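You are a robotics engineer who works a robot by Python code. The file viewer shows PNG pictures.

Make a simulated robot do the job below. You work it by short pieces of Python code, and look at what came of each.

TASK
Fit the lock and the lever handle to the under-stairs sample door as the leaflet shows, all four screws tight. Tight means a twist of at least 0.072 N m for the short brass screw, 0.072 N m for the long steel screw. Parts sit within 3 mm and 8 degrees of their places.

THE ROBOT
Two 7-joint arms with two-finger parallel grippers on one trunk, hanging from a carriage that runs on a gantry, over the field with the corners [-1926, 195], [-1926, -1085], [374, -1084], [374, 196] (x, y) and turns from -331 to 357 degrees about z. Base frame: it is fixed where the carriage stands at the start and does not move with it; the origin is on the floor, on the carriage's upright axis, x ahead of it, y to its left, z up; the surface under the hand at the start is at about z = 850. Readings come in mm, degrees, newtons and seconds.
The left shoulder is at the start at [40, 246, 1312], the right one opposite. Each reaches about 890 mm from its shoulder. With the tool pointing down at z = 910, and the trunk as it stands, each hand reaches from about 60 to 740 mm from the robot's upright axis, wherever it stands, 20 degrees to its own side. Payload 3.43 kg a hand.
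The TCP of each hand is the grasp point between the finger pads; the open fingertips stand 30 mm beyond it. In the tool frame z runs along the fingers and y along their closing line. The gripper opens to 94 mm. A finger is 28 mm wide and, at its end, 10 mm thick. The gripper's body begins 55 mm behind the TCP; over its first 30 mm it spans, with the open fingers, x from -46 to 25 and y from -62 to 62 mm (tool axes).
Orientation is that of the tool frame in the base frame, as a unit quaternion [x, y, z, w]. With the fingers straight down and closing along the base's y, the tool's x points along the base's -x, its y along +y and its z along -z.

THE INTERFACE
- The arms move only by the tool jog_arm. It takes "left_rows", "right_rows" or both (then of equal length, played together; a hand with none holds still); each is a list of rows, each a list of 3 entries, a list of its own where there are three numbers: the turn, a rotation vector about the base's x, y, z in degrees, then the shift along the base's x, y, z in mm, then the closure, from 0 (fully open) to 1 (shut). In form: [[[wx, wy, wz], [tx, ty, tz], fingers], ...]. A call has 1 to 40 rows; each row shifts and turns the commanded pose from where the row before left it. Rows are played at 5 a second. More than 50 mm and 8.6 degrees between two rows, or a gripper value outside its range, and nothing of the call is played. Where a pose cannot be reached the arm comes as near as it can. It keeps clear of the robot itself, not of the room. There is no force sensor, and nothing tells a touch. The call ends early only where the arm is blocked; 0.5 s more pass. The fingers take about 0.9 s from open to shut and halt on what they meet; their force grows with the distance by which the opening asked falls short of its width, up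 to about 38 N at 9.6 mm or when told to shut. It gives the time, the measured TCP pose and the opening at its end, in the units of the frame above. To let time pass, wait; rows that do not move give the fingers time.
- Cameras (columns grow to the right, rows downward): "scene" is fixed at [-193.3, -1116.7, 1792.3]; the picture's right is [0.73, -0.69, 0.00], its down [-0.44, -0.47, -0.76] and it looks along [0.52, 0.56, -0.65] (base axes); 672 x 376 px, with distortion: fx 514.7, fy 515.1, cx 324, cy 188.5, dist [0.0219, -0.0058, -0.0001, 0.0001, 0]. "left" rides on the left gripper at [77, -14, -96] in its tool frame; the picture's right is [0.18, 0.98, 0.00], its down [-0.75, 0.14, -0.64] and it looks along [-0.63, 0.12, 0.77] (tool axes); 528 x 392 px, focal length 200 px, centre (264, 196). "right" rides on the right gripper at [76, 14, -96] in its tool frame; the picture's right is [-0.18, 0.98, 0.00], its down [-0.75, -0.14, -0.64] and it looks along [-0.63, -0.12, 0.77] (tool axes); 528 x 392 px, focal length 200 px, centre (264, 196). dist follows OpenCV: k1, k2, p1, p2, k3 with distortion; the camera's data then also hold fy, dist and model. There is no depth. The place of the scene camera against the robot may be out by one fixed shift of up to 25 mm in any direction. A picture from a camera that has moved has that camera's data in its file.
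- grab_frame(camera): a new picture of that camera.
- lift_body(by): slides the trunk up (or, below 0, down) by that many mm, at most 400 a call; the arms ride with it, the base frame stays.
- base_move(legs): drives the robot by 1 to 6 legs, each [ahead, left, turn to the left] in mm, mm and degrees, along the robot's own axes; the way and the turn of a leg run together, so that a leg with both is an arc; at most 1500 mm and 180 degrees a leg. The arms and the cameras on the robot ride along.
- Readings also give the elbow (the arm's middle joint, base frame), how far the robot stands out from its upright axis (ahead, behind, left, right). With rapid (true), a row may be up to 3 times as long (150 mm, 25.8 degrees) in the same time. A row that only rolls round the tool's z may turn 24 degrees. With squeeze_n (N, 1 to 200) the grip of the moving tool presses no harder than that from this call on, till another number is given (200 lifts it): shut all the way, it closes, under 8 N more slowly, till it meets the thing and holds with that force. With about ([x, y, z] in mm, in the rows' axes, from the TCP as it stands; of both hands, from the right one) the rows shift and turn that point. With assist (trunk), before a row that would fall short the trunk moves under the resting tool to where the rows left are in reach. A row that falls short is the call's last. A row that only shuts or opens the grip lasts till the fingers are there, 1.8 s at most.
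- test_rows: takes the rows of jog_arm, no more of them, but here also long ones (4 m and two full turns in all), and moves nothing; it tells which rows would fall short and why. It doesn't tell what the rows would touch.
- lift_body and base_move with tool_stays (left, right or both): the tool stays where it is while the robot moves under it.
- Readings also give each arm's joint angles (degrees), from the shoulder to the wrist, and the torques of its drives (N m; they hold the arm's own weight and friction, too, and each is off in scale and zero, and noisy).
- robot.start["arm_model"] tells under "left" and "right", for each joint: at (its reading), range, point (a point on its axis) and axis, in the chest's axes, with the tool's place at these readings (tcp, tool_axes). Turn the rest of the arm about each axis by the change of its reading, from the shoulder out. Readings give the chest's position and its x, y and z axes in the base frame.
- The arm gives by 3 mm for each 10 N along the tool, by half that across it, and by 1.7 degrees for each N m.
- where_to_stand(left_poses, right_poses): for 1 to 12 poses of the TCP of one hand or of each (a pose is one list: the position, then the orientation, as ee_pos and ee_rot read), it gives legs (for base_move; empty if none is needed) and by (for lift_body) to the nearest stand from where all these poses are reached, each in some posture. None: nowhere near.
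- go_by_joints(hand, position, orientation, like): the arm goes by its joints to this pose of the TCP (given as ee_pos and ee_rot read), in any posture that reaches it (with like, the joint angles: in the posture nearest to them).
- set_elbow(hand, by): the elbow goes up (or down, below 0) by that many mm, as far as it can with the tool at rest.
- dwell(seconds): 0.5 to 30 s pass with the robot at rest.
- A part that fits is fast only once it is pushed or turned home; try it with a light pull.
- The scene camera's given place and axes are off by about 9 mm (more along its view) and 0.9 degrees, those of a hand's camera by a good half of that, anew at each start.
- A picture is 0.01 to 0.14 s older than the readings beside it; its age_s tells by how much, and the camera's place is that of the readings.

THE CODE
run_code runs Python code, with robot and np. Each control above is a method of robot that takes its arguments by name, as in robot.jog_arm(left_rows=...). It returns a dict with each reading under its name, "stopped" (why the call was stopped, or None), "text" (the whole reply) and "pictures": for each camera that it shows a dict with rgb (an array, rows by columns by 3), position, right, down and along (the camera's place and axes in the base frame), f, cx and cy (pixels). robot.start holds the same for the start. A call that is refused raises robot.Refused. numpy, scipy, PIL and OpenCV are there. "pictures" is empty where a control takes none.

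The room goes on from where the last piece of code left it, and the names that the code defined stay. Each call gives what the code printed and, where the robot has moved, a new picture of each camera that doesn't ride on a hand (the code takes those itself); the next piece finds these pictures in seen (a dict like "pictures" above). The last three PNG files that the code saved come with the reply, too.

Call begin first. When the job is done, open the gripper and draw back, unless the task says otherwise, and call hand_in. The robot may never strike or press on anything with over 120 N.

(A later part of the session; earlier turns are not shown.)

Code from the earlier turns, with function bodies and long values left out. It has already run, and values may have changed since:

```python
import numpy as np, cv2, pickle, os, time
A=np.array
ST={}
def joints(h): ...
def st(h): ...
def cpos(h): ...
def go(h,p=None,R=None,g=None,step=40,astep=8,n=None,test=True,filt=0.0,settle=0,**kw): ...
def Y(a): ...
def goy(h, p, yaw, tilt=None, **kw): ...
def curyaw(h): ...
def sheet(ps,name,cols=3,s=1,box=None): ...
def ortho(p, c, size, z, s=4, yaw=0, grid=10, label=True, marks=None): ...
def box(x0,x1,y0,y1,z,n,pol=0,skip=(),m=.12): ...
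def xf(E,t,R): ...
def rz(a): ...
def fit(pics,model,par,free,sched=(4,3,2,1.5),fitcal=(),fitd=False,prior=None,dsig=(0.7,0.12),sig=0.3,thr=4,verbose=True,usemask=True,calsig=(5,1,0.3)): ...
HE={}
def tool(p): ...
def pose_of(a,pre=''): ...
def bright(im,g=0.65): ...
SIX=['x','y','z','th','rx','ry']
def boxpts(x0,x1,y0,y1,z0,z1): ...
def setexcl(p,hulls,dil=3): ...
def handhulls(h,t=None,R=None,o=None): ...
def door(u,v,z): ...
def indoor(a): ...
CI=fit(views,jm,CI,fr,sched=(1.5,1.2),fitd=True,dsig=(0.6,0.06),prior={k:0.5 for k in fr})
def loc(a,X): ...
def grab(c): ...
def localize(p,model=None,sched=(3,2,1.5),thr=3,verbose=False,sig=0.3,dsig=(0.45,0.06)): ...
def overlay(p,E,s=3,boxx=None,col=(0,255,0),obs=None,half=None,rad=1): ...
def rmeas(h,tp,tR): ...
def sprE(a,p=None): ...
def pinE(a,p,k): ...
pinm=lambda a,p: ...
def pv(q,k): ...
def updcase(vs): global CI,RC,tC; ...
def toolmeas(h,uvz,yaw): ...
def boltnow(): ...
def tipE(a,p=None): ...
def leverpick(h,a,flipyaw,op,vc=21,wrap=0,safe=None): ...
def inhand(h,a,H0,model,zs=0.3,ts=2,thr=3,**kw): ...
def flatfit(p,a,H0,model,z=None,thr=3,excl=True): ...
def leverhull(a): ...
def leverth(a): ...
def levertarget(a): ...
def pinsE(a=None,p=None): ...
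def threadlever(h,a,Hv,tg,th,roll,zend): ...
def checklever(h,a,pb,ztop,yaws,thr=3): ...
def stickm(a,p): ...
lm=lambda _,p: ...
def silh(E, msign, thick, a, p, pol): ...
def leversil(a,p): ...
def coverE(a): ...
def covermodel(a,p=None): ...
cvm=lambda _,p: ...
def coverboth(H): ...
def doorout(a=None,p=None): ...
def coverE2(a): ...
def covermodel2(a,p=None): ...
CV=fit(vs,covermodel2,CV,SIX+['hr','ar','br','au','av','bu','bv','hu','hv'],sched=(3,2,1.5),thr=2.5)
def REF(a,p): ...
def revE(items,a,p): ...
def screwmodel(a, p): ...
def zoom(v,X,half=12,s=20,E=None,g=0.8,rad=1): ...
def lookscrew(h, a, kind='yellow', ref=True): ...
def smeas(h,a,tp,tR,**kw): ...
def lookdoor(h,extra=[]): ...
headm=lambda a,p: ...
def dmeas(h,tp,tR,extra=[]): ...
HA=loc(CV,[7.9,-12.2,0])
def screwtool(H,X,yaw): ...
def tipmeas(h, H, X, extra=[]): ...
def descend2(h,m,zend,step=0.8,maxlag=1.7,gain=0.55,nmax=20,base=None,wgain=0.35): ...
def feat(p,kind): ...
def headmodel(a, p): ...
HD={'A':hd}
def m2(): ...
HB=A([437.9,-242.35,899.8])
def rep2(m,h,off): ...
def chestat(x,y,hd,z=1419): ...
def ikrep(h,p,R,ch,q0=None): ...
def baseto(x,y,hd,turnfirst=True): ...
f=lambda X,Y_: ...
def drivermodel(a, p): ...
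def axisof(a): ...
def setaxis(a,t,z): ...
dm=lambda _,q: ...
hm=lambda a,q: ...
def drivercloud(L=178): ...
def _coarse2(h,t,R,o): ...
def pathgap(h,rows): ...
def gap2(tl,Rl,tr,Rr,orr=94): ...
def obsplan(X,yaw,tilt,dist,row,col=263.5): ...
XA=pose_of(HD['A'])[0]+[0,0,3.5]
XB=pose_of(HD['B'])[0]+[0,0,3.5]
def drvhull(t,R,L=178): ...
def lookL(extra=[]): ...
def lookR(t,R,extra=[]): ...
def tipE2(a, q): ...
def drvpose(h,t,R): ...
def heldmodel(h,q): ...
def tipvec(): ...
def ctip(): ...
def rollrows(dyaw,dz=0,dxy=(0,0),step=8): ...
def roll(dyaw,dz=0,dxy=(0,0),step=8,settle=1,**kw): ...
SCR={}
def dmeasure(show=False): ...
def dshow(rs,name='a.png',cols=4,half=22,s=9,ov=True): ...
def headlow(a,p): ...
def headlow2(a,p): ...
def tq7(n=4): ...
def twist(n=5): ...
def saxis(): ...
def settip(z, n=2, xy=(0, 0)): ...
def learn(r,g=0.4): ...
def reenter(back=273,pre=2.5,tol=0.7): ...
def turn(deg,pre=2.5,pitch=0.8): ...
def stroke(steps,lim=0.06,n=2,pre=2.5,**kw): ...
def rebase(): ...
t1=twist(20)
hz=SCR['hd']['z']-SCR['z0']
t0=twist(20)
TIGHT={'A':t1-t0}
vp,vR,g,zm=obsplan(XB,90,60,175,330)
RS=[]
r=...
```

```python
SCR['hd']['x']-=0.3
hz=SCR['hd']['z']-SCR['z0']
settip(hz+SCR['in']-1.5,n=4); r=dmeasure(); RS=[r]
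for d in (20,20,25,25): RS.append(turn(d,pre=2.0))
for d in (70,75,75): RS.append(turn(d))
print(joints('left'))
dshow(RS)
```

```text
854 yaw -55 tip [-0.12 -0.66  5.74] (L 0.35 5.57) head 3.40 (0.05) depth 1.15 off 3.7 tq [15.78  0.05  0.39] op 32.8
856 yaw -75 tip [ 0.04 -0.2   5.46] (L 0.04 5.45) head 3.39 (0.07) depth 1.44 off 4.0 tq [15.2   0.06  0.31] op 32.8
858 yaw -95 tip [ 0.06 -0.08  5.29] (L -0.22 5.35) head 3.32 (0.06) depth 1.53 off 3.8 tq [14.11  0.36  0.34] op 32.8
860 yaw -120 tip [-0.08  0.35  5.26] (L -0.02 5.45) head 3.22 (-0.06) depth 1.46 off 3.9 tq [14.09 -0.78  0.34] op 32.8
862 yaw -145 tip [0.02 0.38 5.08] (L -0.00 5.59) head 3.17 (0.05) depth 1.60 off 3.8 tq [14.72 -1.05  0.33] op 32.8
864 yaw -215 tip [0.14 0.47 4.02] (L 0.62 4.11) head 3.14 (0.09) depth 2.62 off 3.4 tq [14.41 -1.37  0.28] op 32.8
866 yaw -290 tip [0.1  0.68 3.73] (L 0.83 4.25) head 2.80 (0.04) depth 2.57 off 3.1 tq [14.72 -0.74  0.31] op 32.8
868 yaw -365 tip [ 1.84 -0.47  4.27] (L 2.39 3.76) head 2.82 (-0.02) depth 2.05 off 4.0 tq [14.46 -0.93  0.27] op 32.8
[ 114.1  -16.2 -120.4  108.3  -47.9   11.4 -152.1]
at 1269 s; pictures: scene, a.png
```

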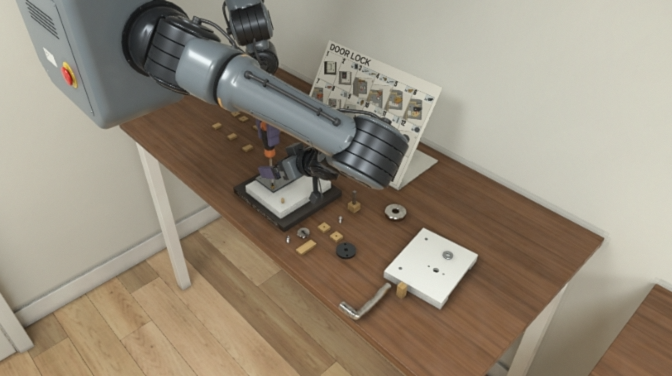

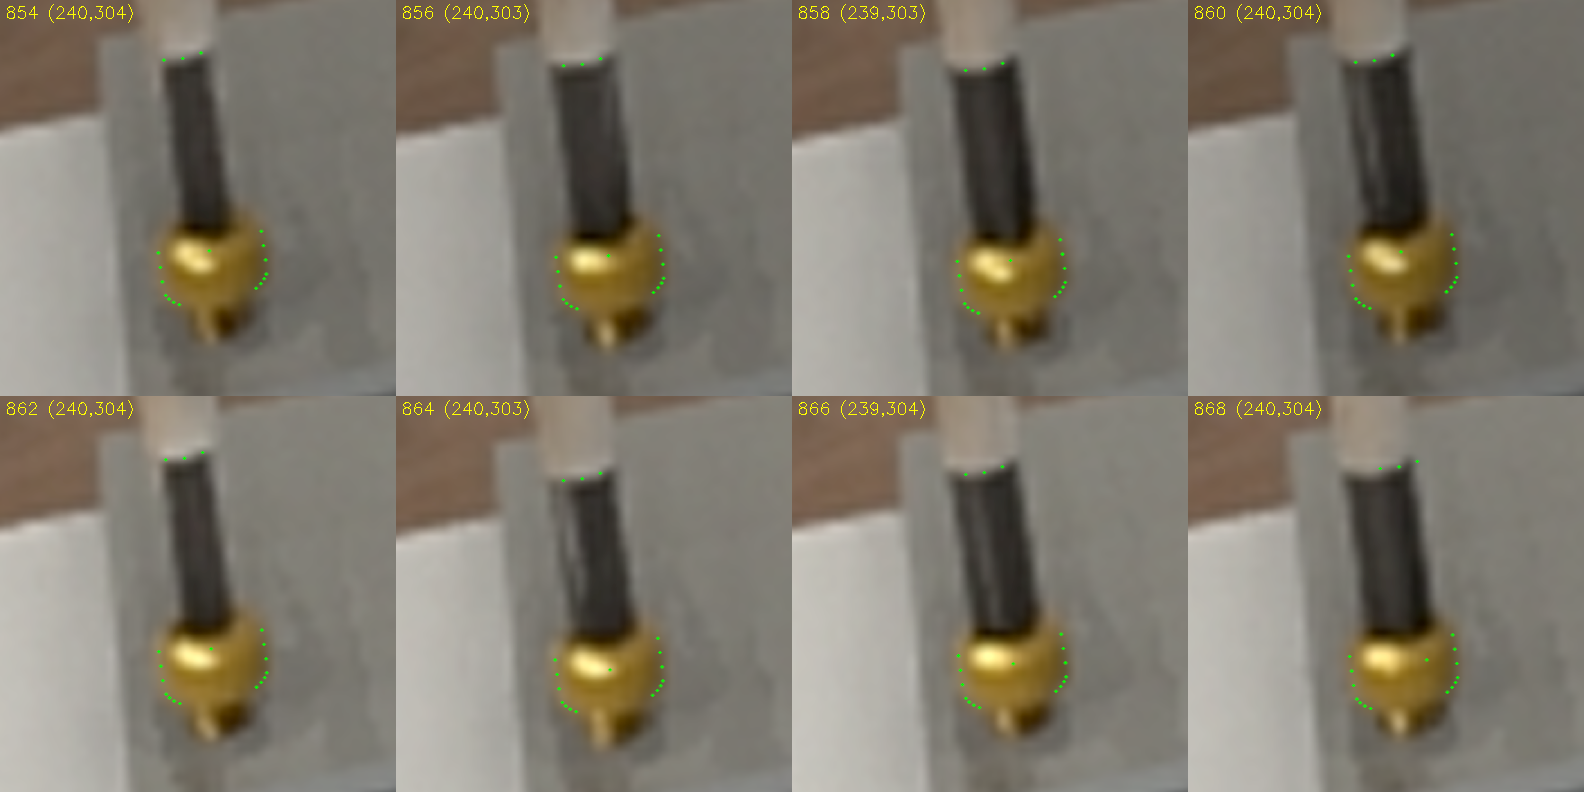

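```python
RS=[]
for s_ in range(3):
    RS.append(reenter()); rebase()
    x,stop=stroke((90,90,93),lim=0.06); RS+=x[-1:]
    if stop: break
dshow(RS[-8:],cols=3)
```

```text
870 yaw -92 tip [0.78 0.69 8.94] (L 0.85 8.95) head 2.99 (-0.02) depth -2.45 off -0.3 tq [17.38  0.26  0.29] op 32.8
872 yaw -92 tip [ 1.26  0.63 10.11] (L 1.09 9.96) head 3.02 (-0.00) depth -3.59 off 1.0 tq [17.17  0.12  0.35] op 32.8
874 yaw -92 tip [ 1.28  0.76 10.07] (L 1.09 9.91) head 3.11 (0.04) depth -3.46 off 1.2 tq [16.69  0.03  0.31] op 32.8
876 yaw -92 tip [ 0.49 -0.03  9.72] (L 0.47 9.59) head 3.00 (-0.02) depth -3.22 off 1.1 tq [16.25 -0.07  0.31] op 32.8
878 yaw -92 tip [ 0.04 -0.2   4.04] (L -0.13 4.06) head 3.04 (0.06) depth 2.50 off 3.9 tq [14.98  0.52  0.33] op 32.8
880 yaw -182 tip [0.04 0.73 3.53] (L 0.09 3.72) head 2.74 (-0.02) depth 2.71 off 2.4 tq [14.77 -0.68  0.3 ] op 32.8
    twist -0.008
882 yaw -272 tip [0.16 0.62 3.17] (L 1.14 3.19) head 2.35 (0.06) depth 2.68 off 2.3 tq [13.44 -0.77  0.28] op 32.8
    twist -0.002
884 yaw -365 tip [ 1.64 -0.58  3.58] (L 2.42 3.39) head 2.20 (-0.01) depth 2.12 off 3.1 tq [13.48 -0.46  0.32] op 32.8
    twist 0.008
886 yaw -92 tip [-0.22 -0.27  9.38] (L -0.30 9.44) head 2.48 (0.07) depth -3.40 off 0.1 tq [16.88  0.6   0.28] op 32.8
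888 yaw -92 tip [-0.06 -0.18  3.41] (L -0.17 3.41) head 2.29 (0.02) depth 2.38 off 2.9 tq [16.45  0.3   0.39] op 32.8
890 yaw -182 tip [-0.02  0.78  2.91] (L 0.08 3.23) head 2.20 (0.00) depth 2.79 off 2.5 tq [14.01 -0.63  0.31] op 32.8
    twist -0.008
892 yaw -272 tip [0.17 0.66 2.71] (L 1.14 2.59) head 2.01 (0.06) depth 2.80 off 2.4 tq [14.34 -0.4   0.29] op 32.8
    twist -0.005
894 yaw -365 tip [ 1.79 -0.62  2.93] (L 2.21 2.79) head 1.78 (0.05) depth 2.35 off 2.8 tq [13.43 -0.2   0.31] op 32.8
    twist 0.018
896 yaw -92 tip [-0.75  0.41  9.96] (L -0.88 10.02) head 1.81 (0.02) depth -4.65 off 1.1 tq [16.54 -0.43  0.23] op 32.8
898 yaw -92 tip [ 0.18 -0.2   7.92] (L 0.10 7.98) head 2.12 (0.04) depth -2.31 off -0.0 tq [16.76 -0.37  0.33] op 32.8
900 yaw -92 tip [ 0.01 -0.26  2.9 ] (L -0.19 2.84) head 1.88 (-0.01) depth 2.49 off 3.1 tq [16.55 -0.14  0.39] op 32.8
902 yaw -182 tip [0.01 0.68 2.24] (L 0.12 2.66) head 1.60 (0.04) depth 2.86 off 2.3 tq [14.56 -0.65  0.34] op 32.8
    twist 0.028
904 yaw -272 tip [0.07 0.71 2.19] (L 1.10 2.05) head 1.72 (0.03) depth 3.04 off 2.5 tq [14.14 -0.99  0.31] op 32.8
    twist -0.002
906 yaw -365 tip [ 1.82 -0.5   2.59] (L 2.33 2.15) head 1.17 (0.05) depth 2.08 off 2.8 tq [14.84 -0.45  0.29] op 32.8
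    twist -0.025
at 1331 s; pictures: scene, a.png
```

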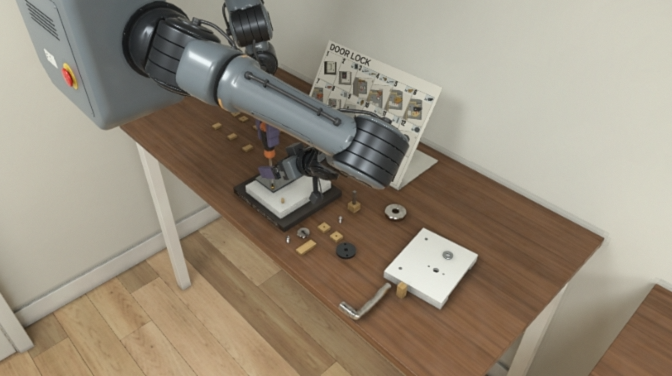

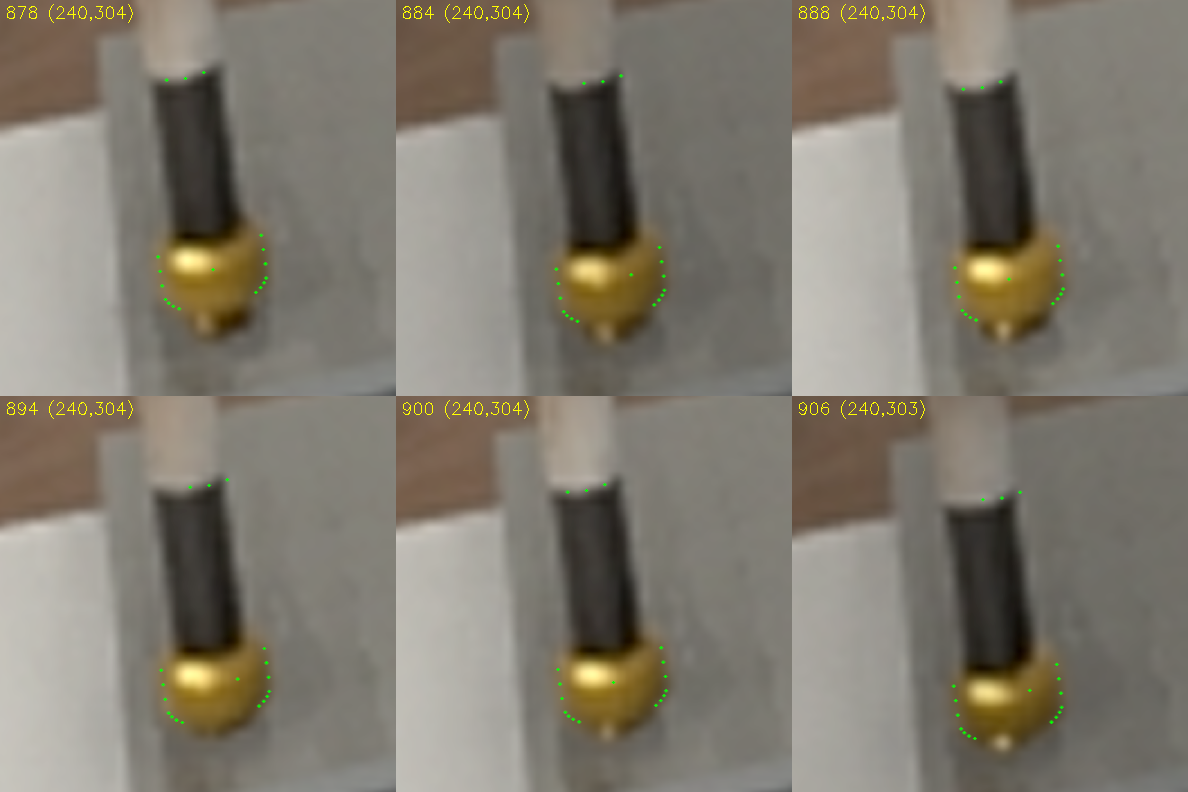

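```python
RS=[reenter()]; rebase()
x,stop=stroke((48,45,45,45,30,30,30),lim=0.04,n=3); RS+=x
if not stop:
    RS.append(reenter()); rebase(); x,stop=stroke((23,)+(20,)*12,lim=0.04,n=4); RS+=x
dshow(RS[-8:])
```

```text
908 yaw -92 tip [-0.8   0.31  9.4 ] (L -0.97 9.23) head 1.39 (0.03) depth -4.51 off 1.1 tq [16.8   0.23  0.38] op 32.8
910 yaw -92 tip [0.43 0.07 8.65] (L 0.12 8.36) head 1.40 (0.04) depth -3.74 off 1.3 tq [16.64  0.21  0.41] op 32.8
912 yaw -92 tip [ 0.05 -0.15  2.29] (L -0.09 2.28) head 1.40 (0.04) depth 2.61 off 3.6 tq [15.34  0.02  0.23] op 32.8
914 yaw -140 tip [0.03 0.36 2.06] (L -0.01 2.25) head 1.45 (0.04) depth 2.90 off 2.5 tq [15.17 -0.14  0.22] op 32.8
    twist -0.020
916 yaw -185 tip [0.   0.65 1.66] (L 0.05 2.12) head 1.25 (0.01) depth 3.09 off 2.0 tq [14.64 -0.46  0.23] op 32.8
    twist -0.025
918 yaw -230 tip [0.1  0.78 1.52] (L 0.76 1.79) head 1.02 (0.06) depth 3.00 off 2.1 tq [13.93 -0.12  0.32] op 32.8
    twist -0.008
920 yaw -275 tip [0.09 0.5  1.43] (L 0.97 1.47) head 0.83 (0.04) depth 2.91 off 2.2 tq [14.25 -0.23  0.35] op 32.8
    twist -0.000
922 yaw -305 tip [-0.01  1.21  1.27] (L 1.11 1.93) head 0.91 (0.09) depth 3.14 off 2.2 tq [13.79 -0.23  0.34] op 32.8
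    twist -0.003
924 yaw -335 tip [0.1  0.26 1.5 ] (L 1.94 2.48) head 0.86 (0.11) depth 2.85 off 2.4 tq [14.22 -0.12  0.32] op 32.8
    twist -0.025
926 yaw -365 tip [-0.07 -0.51  1.69] (L -0.45 1.37) head 0.71 (0.07) depth 2.52 off 2.6 tq [15.06 -0.74  0.34] op 32.8
    twist 0.030
928 yaw -92 tip [0.03 0.47 8.93] (L -0.07 8.98) head 0.81 (0.04) depth -4.62 off 1.1 tq [17.28  0.21  0.42] op 32.8
930 yaw -92 tip [-0.02 -0.22  1.65] (L -0.18 1.86) head 0.91 (0.09) depth 2.75 off 3.1 tq [15.34  0.27  0.33] op 32.8
932 yaw -115 tip [-0.02  0.08  1.38] (L -0.24 1.71) head 0.69 (0.06) depth 2.81 off 2.2 tq [15.11 -0.52  0.39] op 32.8
    twist 0.001
934 yaw -135 tip [-0.18  0.14  0.99] (L -0.19 1.58) head 0.26 (0.03) depth 2.77 off 2.0 tq [14.13 -0.11  0.39] op 32.8
    twist 0.011
936 yaw -155 tip [-0.08  0.48  0.77] (L -0.25 2.04) head 0.17 (0.02) depth 2.89 off 2.3 tq [14.81 -0.39  0.39] op 32.8
    twist 0.025
938 yaw -175 tip [-0.15  0.48  0.74] (L -0.15 1.49) head 0.23 (-0.01) depth 2.99 off 2.3 tq [13.53 -1.13  0.24] op 32.8
    twist -0.017
940 yaw -195 tip [-0.09  0.63  0.62] (L -0.03 1.32) head 0.30 (0.05) depth 3.18 off 2.1 tq [13.26 -0.9   0.31] op 32.8
    twist 0.023
942 yaw -215 tip [-0.03  0.58  0.58] (L 0.33 1.37) head 0.07 (-0.00) depth 2.99 off 2.0 tq [14.16 -0.28  0.32] op 32.8
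    twist -0.007
944 yaw -235 tip [0.03 0.59 0.63] (L 0.78 1.41) head 0.27 (0.04) depth 3.13 off 2.3 tq [13.76 -0.07  0.26] op 32.8
    twist -0.037
946 yaw -255 tip [0.07 0.16 0.82] (L 0.93 1.39) head 0.14 (0.03) depth 2.82 off 2.3 tq [13.78 -0.74  0.23] op 32.5
    twist -0.071
at 1402 s; pictures: scene, a.png
```

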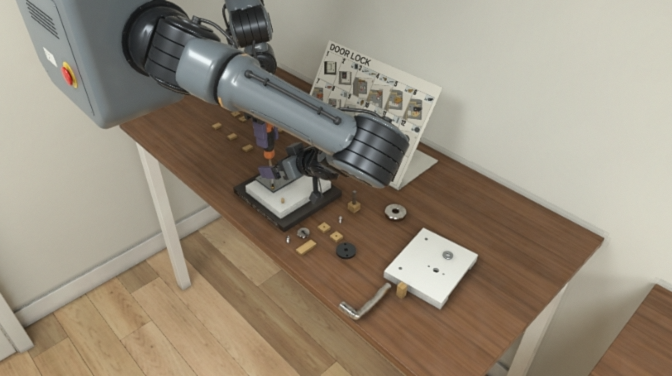

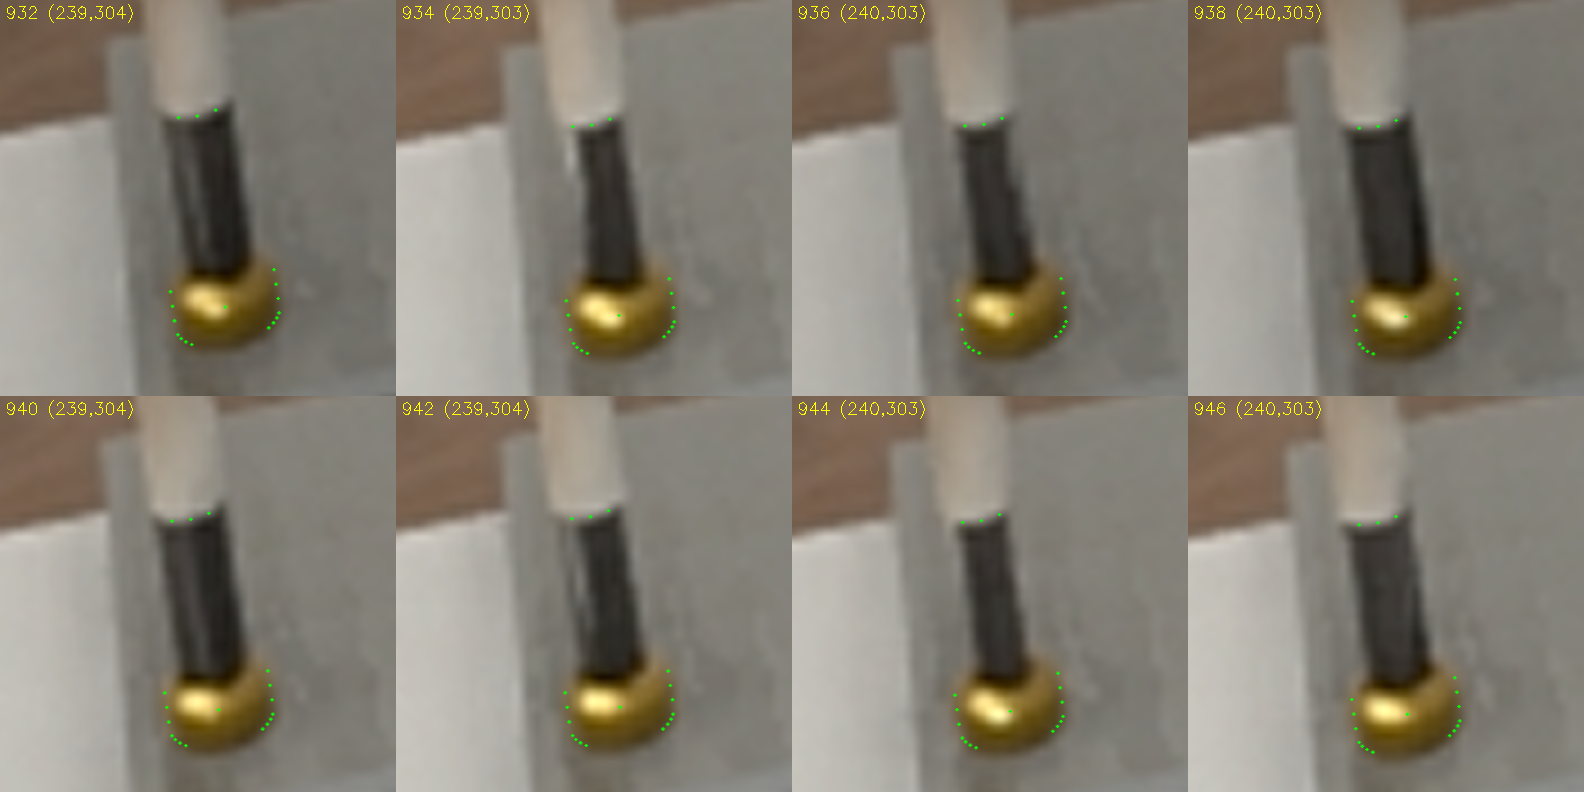

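```python
src='''
def tighten(goal=0.108,step=10,pre=3.8,ymin=-362):
    RS=[];LOG=[]
    for k in range(12):
        if curyaw('left')-step<ymin: print('end of the stroke'); return RS,LOG,False
        r=turn(step,pre=pre); t=twist(11)
        if t<-goal+0.012: t=(t*12+twist(15)*16)/28
        RS.append(r); LOG.append((round(curyaw('left')),round(t,3))); print('    twist %.3f'%t)
        if t<-goal: return RS,LOG,True
        if r['hz']+3.5-r['tip'][2]<SCR.get('mind',1.8): print('the bit rose'); break
    return RS,LOG,False
def liftout():
    hz=SCR['hd']['z']-SCR['z0']; roll(1.5); settip(hz+SCR['top']+4,n=4); r=dmeasure(); learn(r,0.6); return r,twist(15)
'''
exec(src); open('lib36.py','w').write(src)
RS,LOG,ok=tighten(); print(LOG,ok)
if ok:
    r,t0=liftout(); TIGHT['B']=LOG[-1][1]-t0; print(t0,TIGHT); RS.append(r)
dshow(RS[-4:])
```

```text
948 yaw -265 tip [0.06 0.45 0.67] (L 1.02 1.04) head 0.18 (0.03) depth 3.02 off 3.5 tq [12.97 -0.85  0.18] op 32.5
    twist -0.065
950 yaw -275 tip [ 0.07 -0.21  0.9 ] (L 0.93 1.17) head 0.18 (0.03) depth 2.78 off 3.7 tq [13.4  -0.02  0.24] op 32.5
    twist -0.095
952 yaw -285 tip [0.09 0.8  0.55] (L 0.84 1.01) head 0.24 (-0.02) depth 3.19 off 3.4 tq [13.47 -0.5   0.18] op 32.5
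    twist -0.099
954 yaw -295 tip [0.03 0.78 0.55] (L 0.67 1.58) head 0.26 (0.03) depth 3.21 off 3.3 tq [13.07 -0.61  0.22] op 32.5
    twist -0.101
956 yaw -305 tip [-0.04  0.67  0.58] (L 0.78 0.93) head 0.19 (0.05) depth 3.11 off 3.3 tq [13.49 -0.63  0.18] op 32.5
    twist -0.123
[(-265, -0.065), (-275, -0.095), (-285, -0.099), (-295, -0.101), (-305, -0.123)] True
958 yaw -303 tip [-2.31  0.33  8.07] (L -1.49 8.27) head 0.26 (0.05) depth -4.31 off -0.7 tq [16.06 -1.72  0.35] op 32.5
0.005624999999999991 {'A': -0.10619047619047614, 'B': -0.128625}
at 1466 s; pictures: scene, a.png
```

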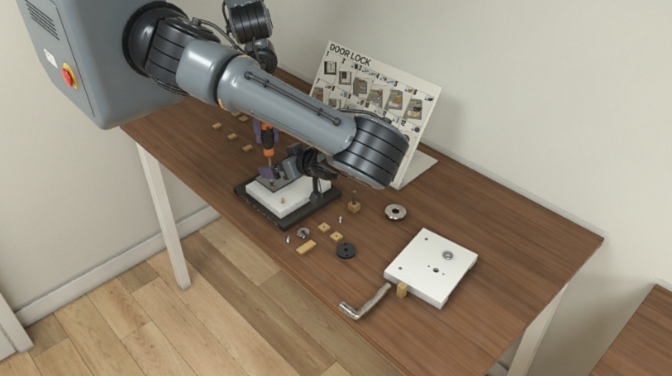

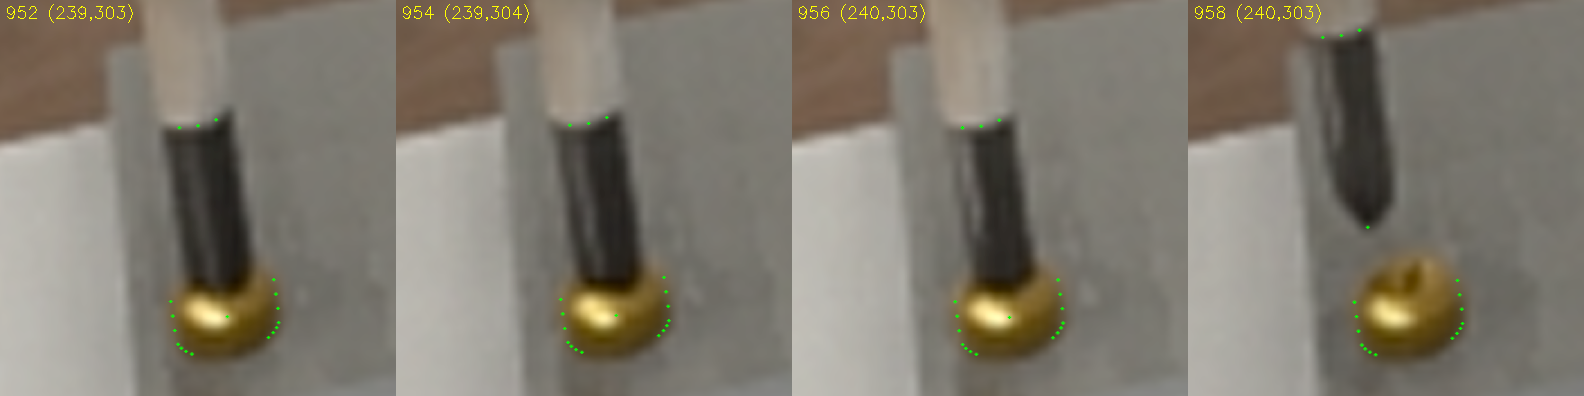

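```python
HD['B']=dict(SCR['hd'])
settip(25,n=3); rebase()
go('right',cpos('right')+[0,-40,0],step=25)
roll(-132-curyaw('left'),step=8.4)
SCR.update(hd=dict(HD['A'],R=4.25,k=3,z=HA[2]+0.45),z0=HA[2])
settip(25,n=4)
vp,vR,g,zm=obsplan(XA,90,60,175,330)
go('right',vp+[0,-60,0],vR,step=25,filt=0.6); go('right',vp,vR,step=20,settle=1)
settip(9,n=2)
for k in range(5):
    r=dmeasure(); learn(r,0.9 if k==0 else 0.5)
    if k and np.abs(r['tip'][:2]).max()<0.6: break
    settip(7.5,n=1)
rebase()
settip(0.45+SCR['in']-3,n=3); r=dmeasure(); RS=[r]; LOG=[]
for k in range(8):
    r=turn(3,pre=3.8); t=twist(9); RS.append(r); LOG.append((round(curyaw('left')),round(t,3)))
    if t<-0.1: break
print(LOG); dshow(RS[-4:])
```

```text
960 yaw -132 tip [ 0.7  -1.4   9.93] (L 0.68 10.91) head 0.42 (0.05) depth -6.01 off 0.9 tq [18.84  0.29  0.35] op 32.5
962 yaw -132 tip [ 1.16 -0.45  6.3 ] (L 1.21 7.33) head 0.36 (0.07) depth -2.43 off -0.4 tq [19.5   0.21  0.32] op 32.5
964 yaw -132 tip [0.41 0.27 6.76] (L 0.41 7.56) head 0.40 (0.09) depth -2.86 off -0.5 tq [18.19 -0.03  0.31] op 32.5
966 yaw -132 tip [0.04 0.87 0.7 ] (L 0.08 1.43) head 0.35 (0.10) depth 3.16 off 2.4 tq [16.7   0.52  0.31] op 32.5
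968 yaw -135 tip [0.07 0.91 0.73] (L 0.16 1.73) head 0.40 (0.00) depth 3.17 off 3.4 tq [15.05  0.55  0.23] op 32.5
[(-135, -0.11)]
at 1485 s; pictures: scene, a.png
```

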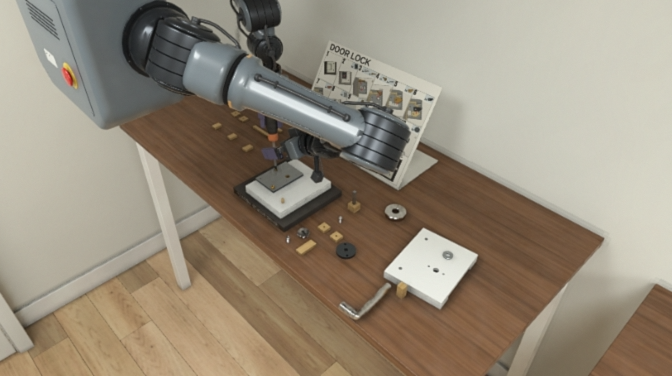

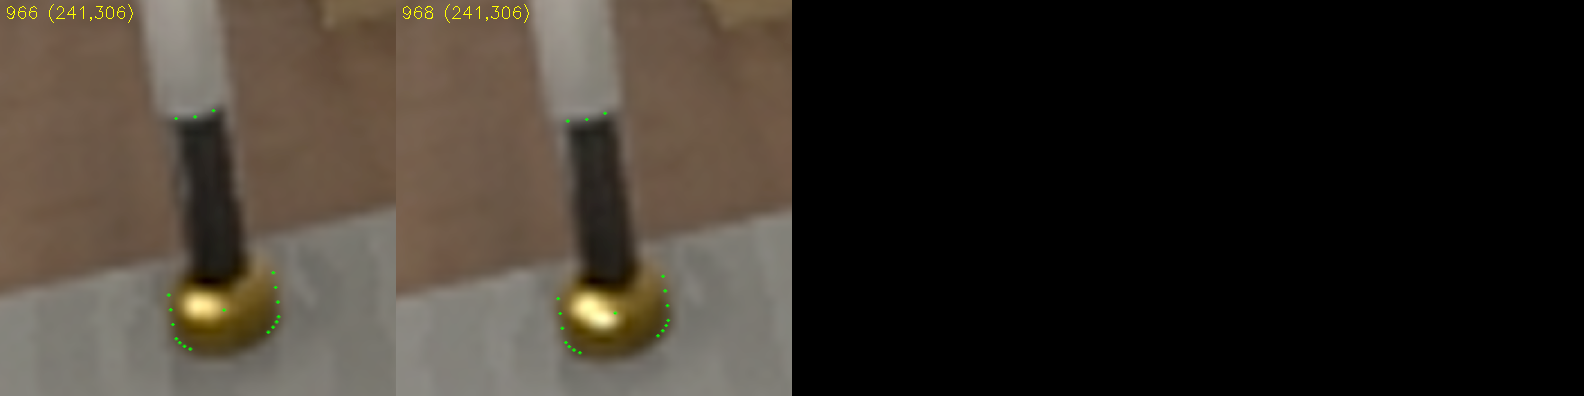

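```python
r,t0=liftout(); print(t0)
settip(30,n=3); rebase()
go('right',cpos('right')+[0,-130,30],step=25)
go('left',cpos('left')+[0,0,40],step=20,filt=0.7)
goy('left',[560,130,1160],-110,filt=0.7); st('left'); print(ST['left_elbow'])
go('right',[500,-330,1020],Y(90),filt=0.7)
V=[]
for c,yaw in (((485,-262),200),((485,-250),110),((485,-262),25),((485,-270),270)):
    goy('right',[c[0],c[1],962],yaw,g=0,filt=0.6,settle=1); V.append(lookdoor('right')); print(V[-1]['loc'],V[-1]['d'])
sheet([bright(overlay(v,REF({},v),2,(40,130,490,392)),0.9) for v in V],'a.png',2)
```

```text
970 yaw -134 tip [0.06 0.22 9.08] (L 0.08 9.85) head 0.38 (-0.00) depth -5.20 off 0.1 tq [19.62 -0.1   0.37] op 32.5
0.008124999999999993
left pos [ 559.   131.  1158.6] yaw -110.4 z [0.001, -0.002, -1.0] open 32.5 j [118.7, 53.2, -123.9, 123.0, -72.3, 8.5, 46.6] t 1499.9
[402.7, 358.7, 1504.0]
(105, 0.14, [0.13, 0.17, 0.1]) [ 0.85 -0.14  0.89  0.03  0.04  0.03]
(115, 0.11, [0.18, 0.14, 0.1]) [-0.27 -0.07  0.04 -0.05 -0.03  0.03]
(114, 0.14, [0.14, 0.17, 0.11]) [-0.    0.8  -0.35 -0.01 -0.03 -0.02]
(112, 0.13, [0.16, 0.14, 0.08]) [-0.8   0.16  0.86 -0.04  0.04 -0.03]
at 1518 s; pictures: scene, a.png
```

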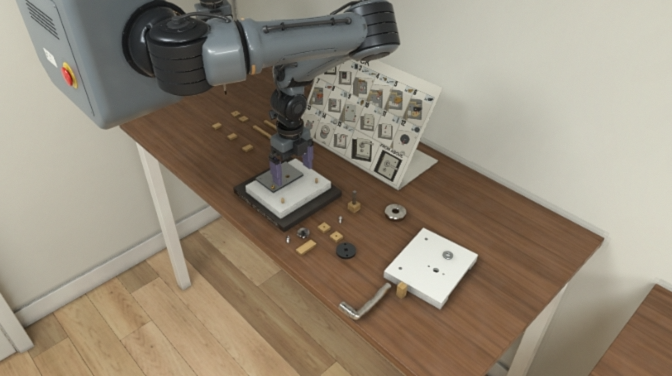

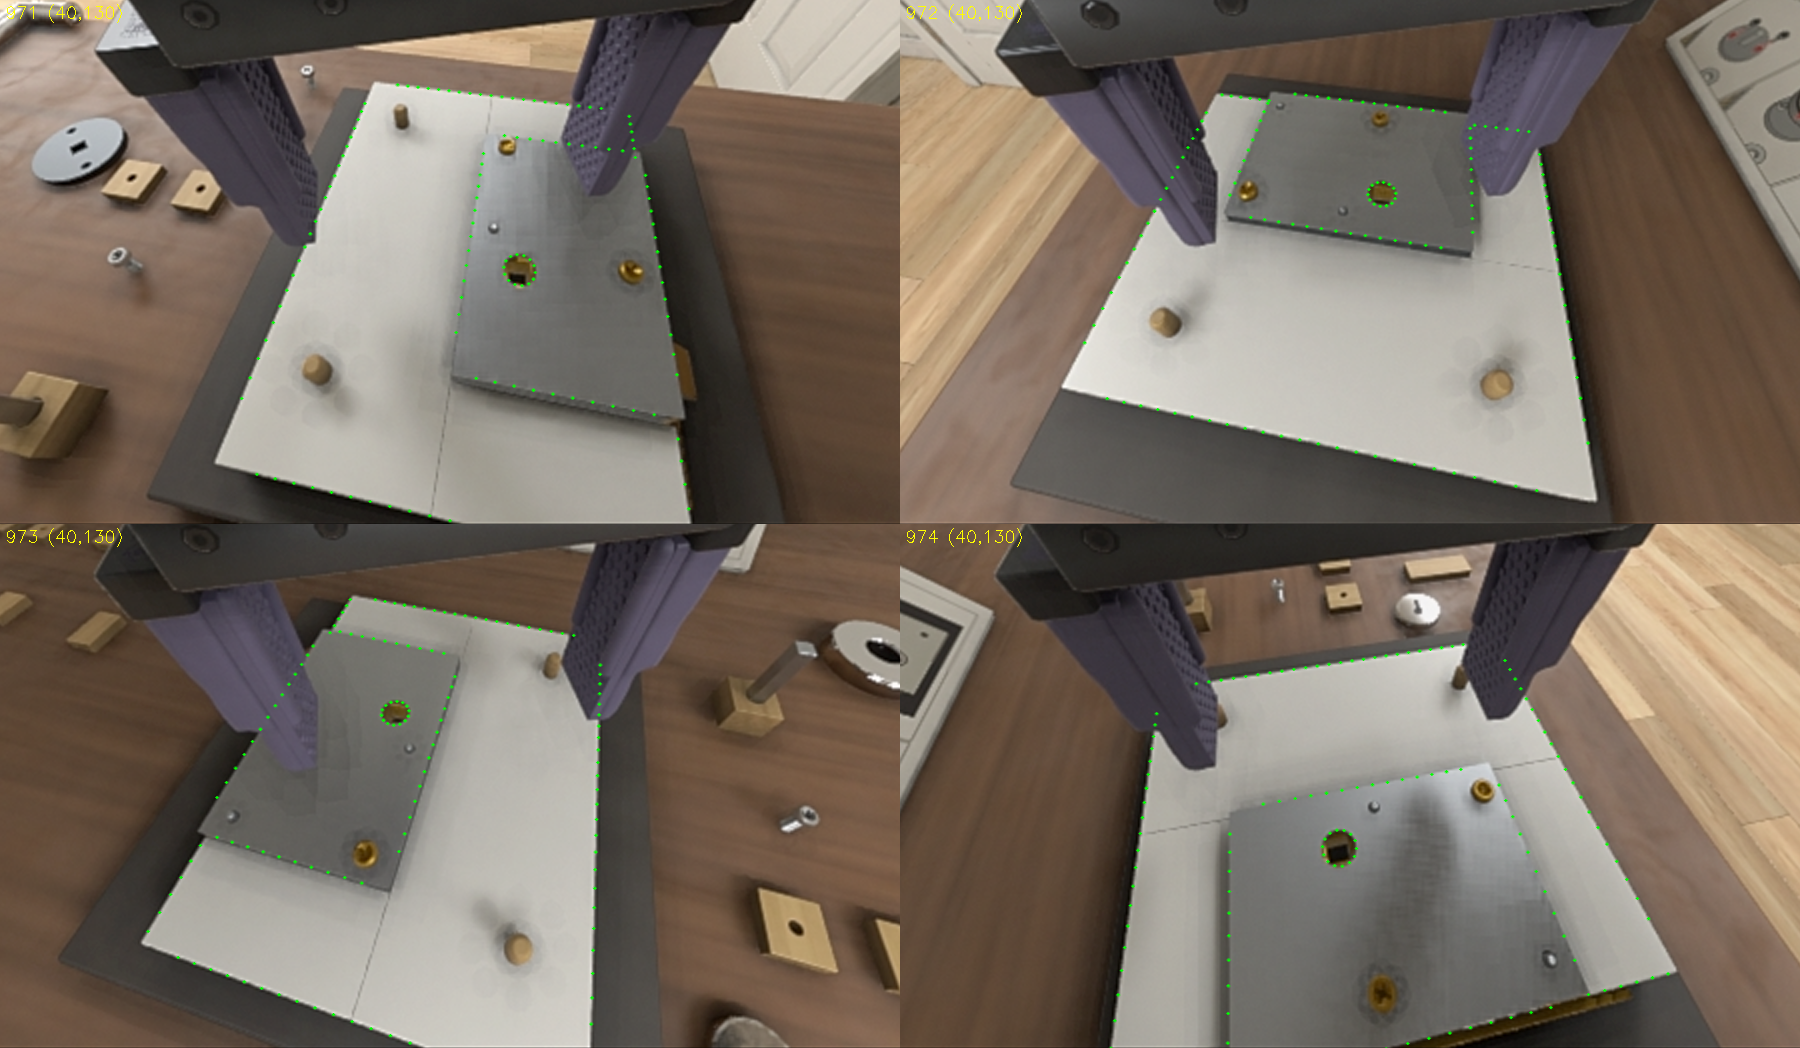

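```python
for v in V:
    setexcl(v,[xf(boxpts(-55,55,-77,12,-6,3),*pose_of(CI))]+handhulls('right',*tool(v),94)[:4],2); localize(v,doorout); v.pop('excl')
CV2=fit(V,lambda a,p:covermodel2(dict(a,holes=0)),CV,SIX,sched=(2,1.5),thr=2.5); print(indoor(CV2),indoor(CV))
def dowelm(a,p): return revE([('side',a['r'],0.5,a['r'],a['h']-2.5,4),('near',a['r'],0,70,5),('far',a['r']-0.9,a['h'],60,5)],a,p)
DW=[]
for u in (65,-65):
    c=door(u,-126,0); a=dict(x=c[0],y=c[1],z=c[2],th=0,r=4,h=12,pol=1)
    for v in V: feat(v,'sat')
    a=fit(V,dowelm,a,['x','y'],sched=(6,4,3),thr=2,verbose=False)
    a=fit(V,dowelm,a,['x','y','r','h'],sched=(3,2,1.5),thr=2); DW.append(a); print(indoor(a)[0])
    for v in V: feat(v,None)
sheet([zoom(v,loc(a,[0,0,6]),16,10,E=dowelm(a,v)) for a in DW for v in V],'a.png',4)
c=loc(CV2,[14,-55,0]); print(c)
sheet([bright(ortho(v,c,18,897.4,22,grid=2,label=True),0.6) for v in V],'b.png',4)
```

```text
n 220 med|r| 0.20 x=483.75(0.05) y=-177.26(0.03) z=900.29(0.09) th=0.32(0.05) rx=0.62(0.11) ry=-0.31(0.10)
(array([-1.  , -0.77,  8.26]), array([ 0.62, -0.31,  0.18])) (array([-0.51, -0.63,  8.08]), array([ 0.44, -0.08, -0.38]))
n 62 med|r| 0.28 x=545.08(0.05) y=-299.52(0.05) r=3.63(0.04) h=14.02(0.24)
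[  60.02 -123.19    0.  ]
n 65 med|r| 0.38 x=424.65(0.06) y=-299.61(0.05) r=3.48(0.04) h=13.33(0.18)
[ -60.4  -122.97    0.  ]
[ 498.06 -232.17  899.77]
at 1518 s; pictures: a.png, b.png
```

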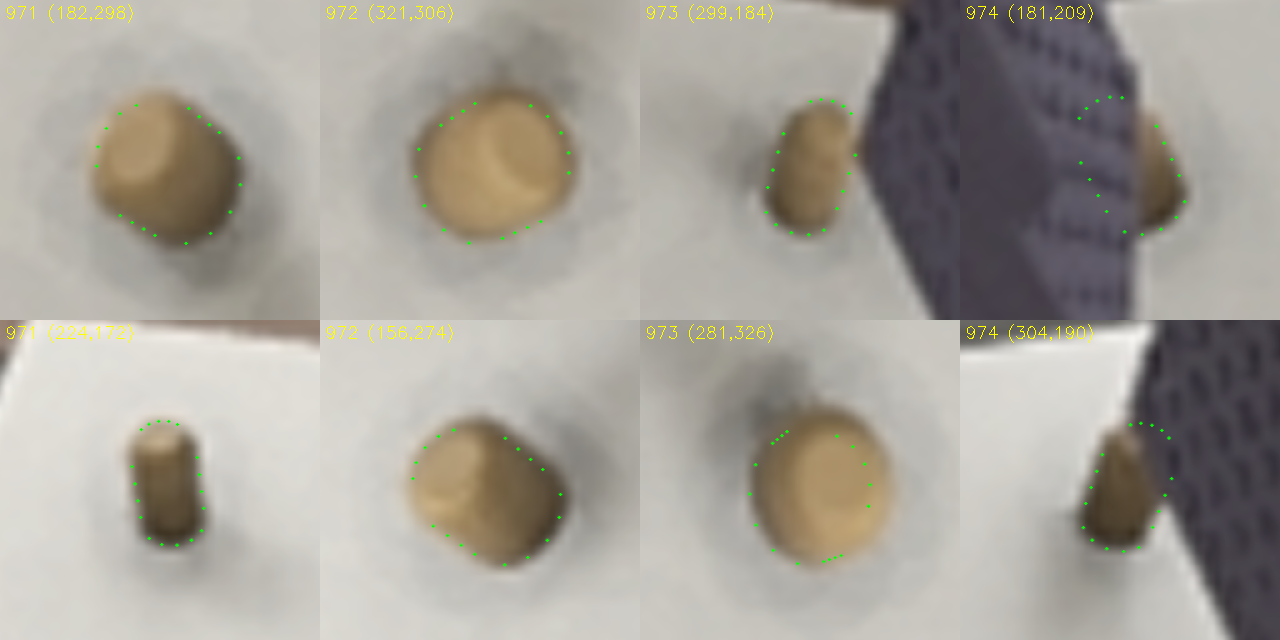

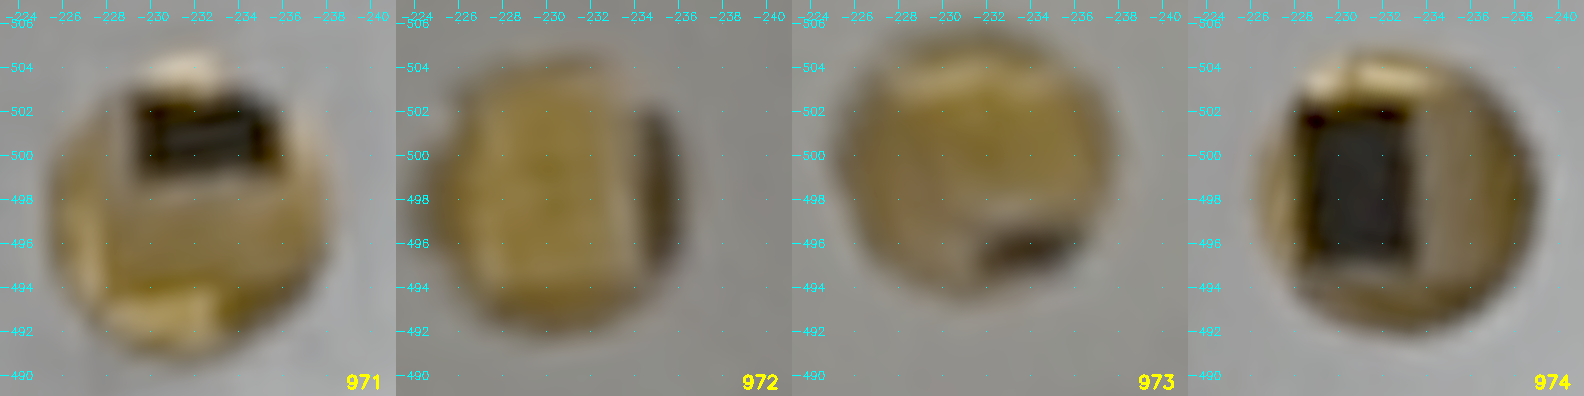

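```python
CV=CV2
FQ=A([498.4,-232.2,897.4]); V2=[]
for yaw in (270,180,90):
    R=Y(yaw); T=HE['right'][0]; cam=R.as_matrix()@T; back=rz(yaw)@A([-8,0,0])
    goy('right',[FQ[0]-cam[0]+back[0],FQ[1]-cam[1]+back[1],948],yaw,g=0.3,filt=0.6,settle=1); V2.append(lookdoor('right')); print(V2[-1]['loc'],V2[-1]['position'])
sqm=lambda a,p: xf(box(-a['s']/2,a['s']/2,-a['s']/2,a['s']/2,0,4,pol=-1,m=.25),*pose_of(a))
FS=dict(x=498.4,y=-232.2,z=893,th=1.5,s=8.2)
FS=fit(V2,sqm,FS,['x','y','th','s'],sched=(2.5,1.5),thr=3)
sheet([zoom(v,FQ,20,12,E=sqm(FS,v),g=0.6,rad=2) for v in V2],'a.png',3)
```

```text
(86, 0.07, [0.14, 0.13, 0.07]) [ 498.49 -222.27 1043.75]
(77, 0.1, [0.14, 0.14, 0.09]) [ 508.19 -232.9  1043.87]
(82, 0.11, [0.14, 0.15, 0.07]) [ 497.4  -240.3  1046.49]
n 48 med|r| 0.23 x=498.92(0.04) y=-232.17(0.04) th=1.58(1.09) s=8.09(0.06)
at 1525 s; pictures: scene, a.png
```

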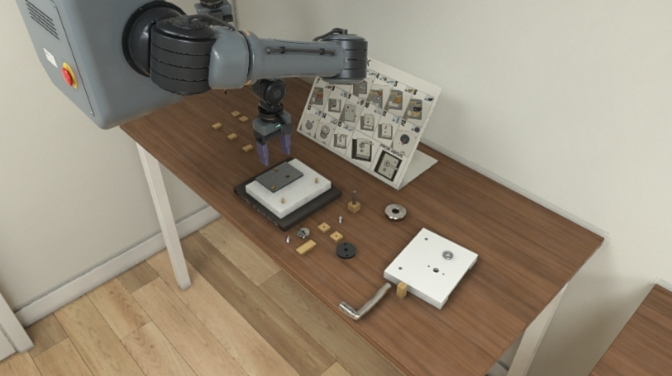

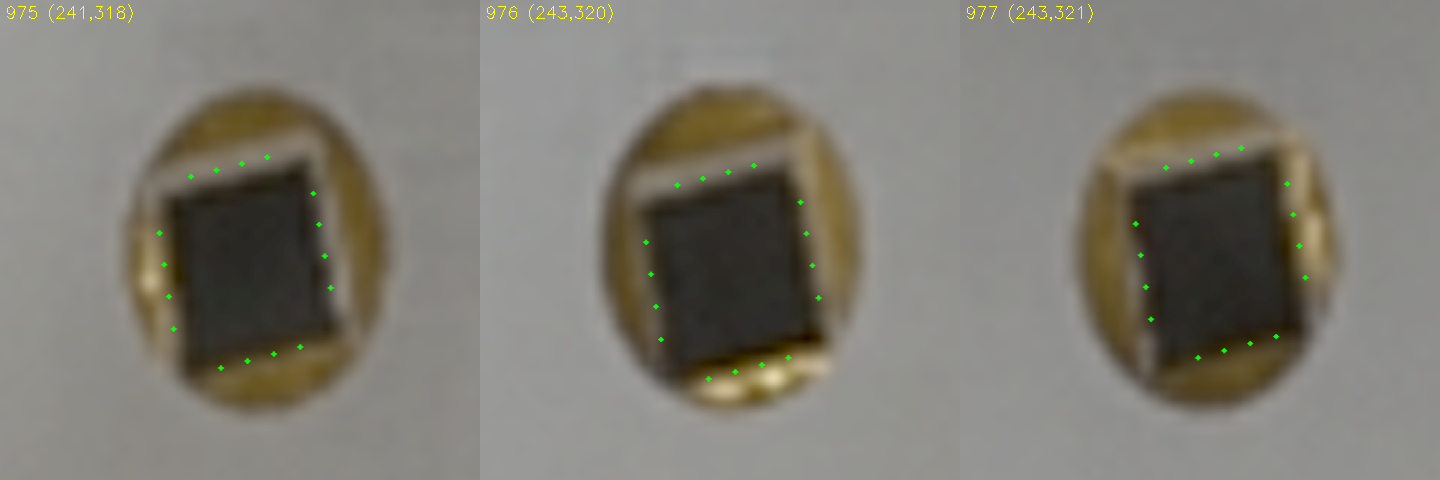

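```python
go('right',cpos('right')+[0,0,40])
goy('right',[520,-420,1040],110,g=0,filt=0.7)
baseto(150,-430,0)
st('left'); st('right')
F1=[]
for c,yaw,z in (((560,-690),110,990),((560,-690),200,990),((560,-690),20,990),((560,-690),280,990)):
    goy('right',[c[0],c[1],z],yaw,g=0,filt=0.6,settle=1); F1.append(grab('right')); st('right')
sheet([bright(overlay(v,doorout()[:1],2,(40,130,490,392)),0.9) for v in F1],'a.png',2)
```

```text
base [147.3, -425.9, 0.3] [148.0, -427.9, 1409.6]
left pos [ 550.7 -145.9 1158.8] yaw -108.7 z [-0.0, -0.003, -1.0] open 32.5 j [119.2, 53.2, -123.7, 123.1, -72.6, 9.0, 46.7] t 1529.4
right pos [ 528.4 -699.  1040.3] yaw 111.8 z [0.0, 0.007, -1.0] open 93.9 j [94.3, 55.8, -116.3, 120.7, -68.7, -9.0, 41.5] t 1529.4
right pos [ 561.1 -690.2  987.5] yaw 110.0 z [0.0, -0.0, -1.0] open 93.9 j [87.7, 49.4, -116.7, 109.6, -63.4, -10.6, 38.7] t 1530.4
right pos [ 559.  -691.4  992.7] yaw -159.9 z [0.002, 0.002, -1.0] open 93.9 j [94.6, 47.6, -124.8, 111.4, -59.2, -8.0, -49.0] t 1533.3
right pos [ 558.5 -689.1  990.4] yaw 20.0 z [0.002, 0.0, -1.0] open 93.9 j [80.7, 51.7, -105.3, 110.1, -70.4, -13.1, 127.4] t 1538.8
right pos [ 559.6 -691.5  989.6] yaw -80.0 z [0.001, 0.002, -1.0] open 93.9 j [93.9, 48.3, -123.0, 111.5, -60.7, -8.2, -128.9] t 1546.8
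at 1547 s; pictures: scene, a.png
```

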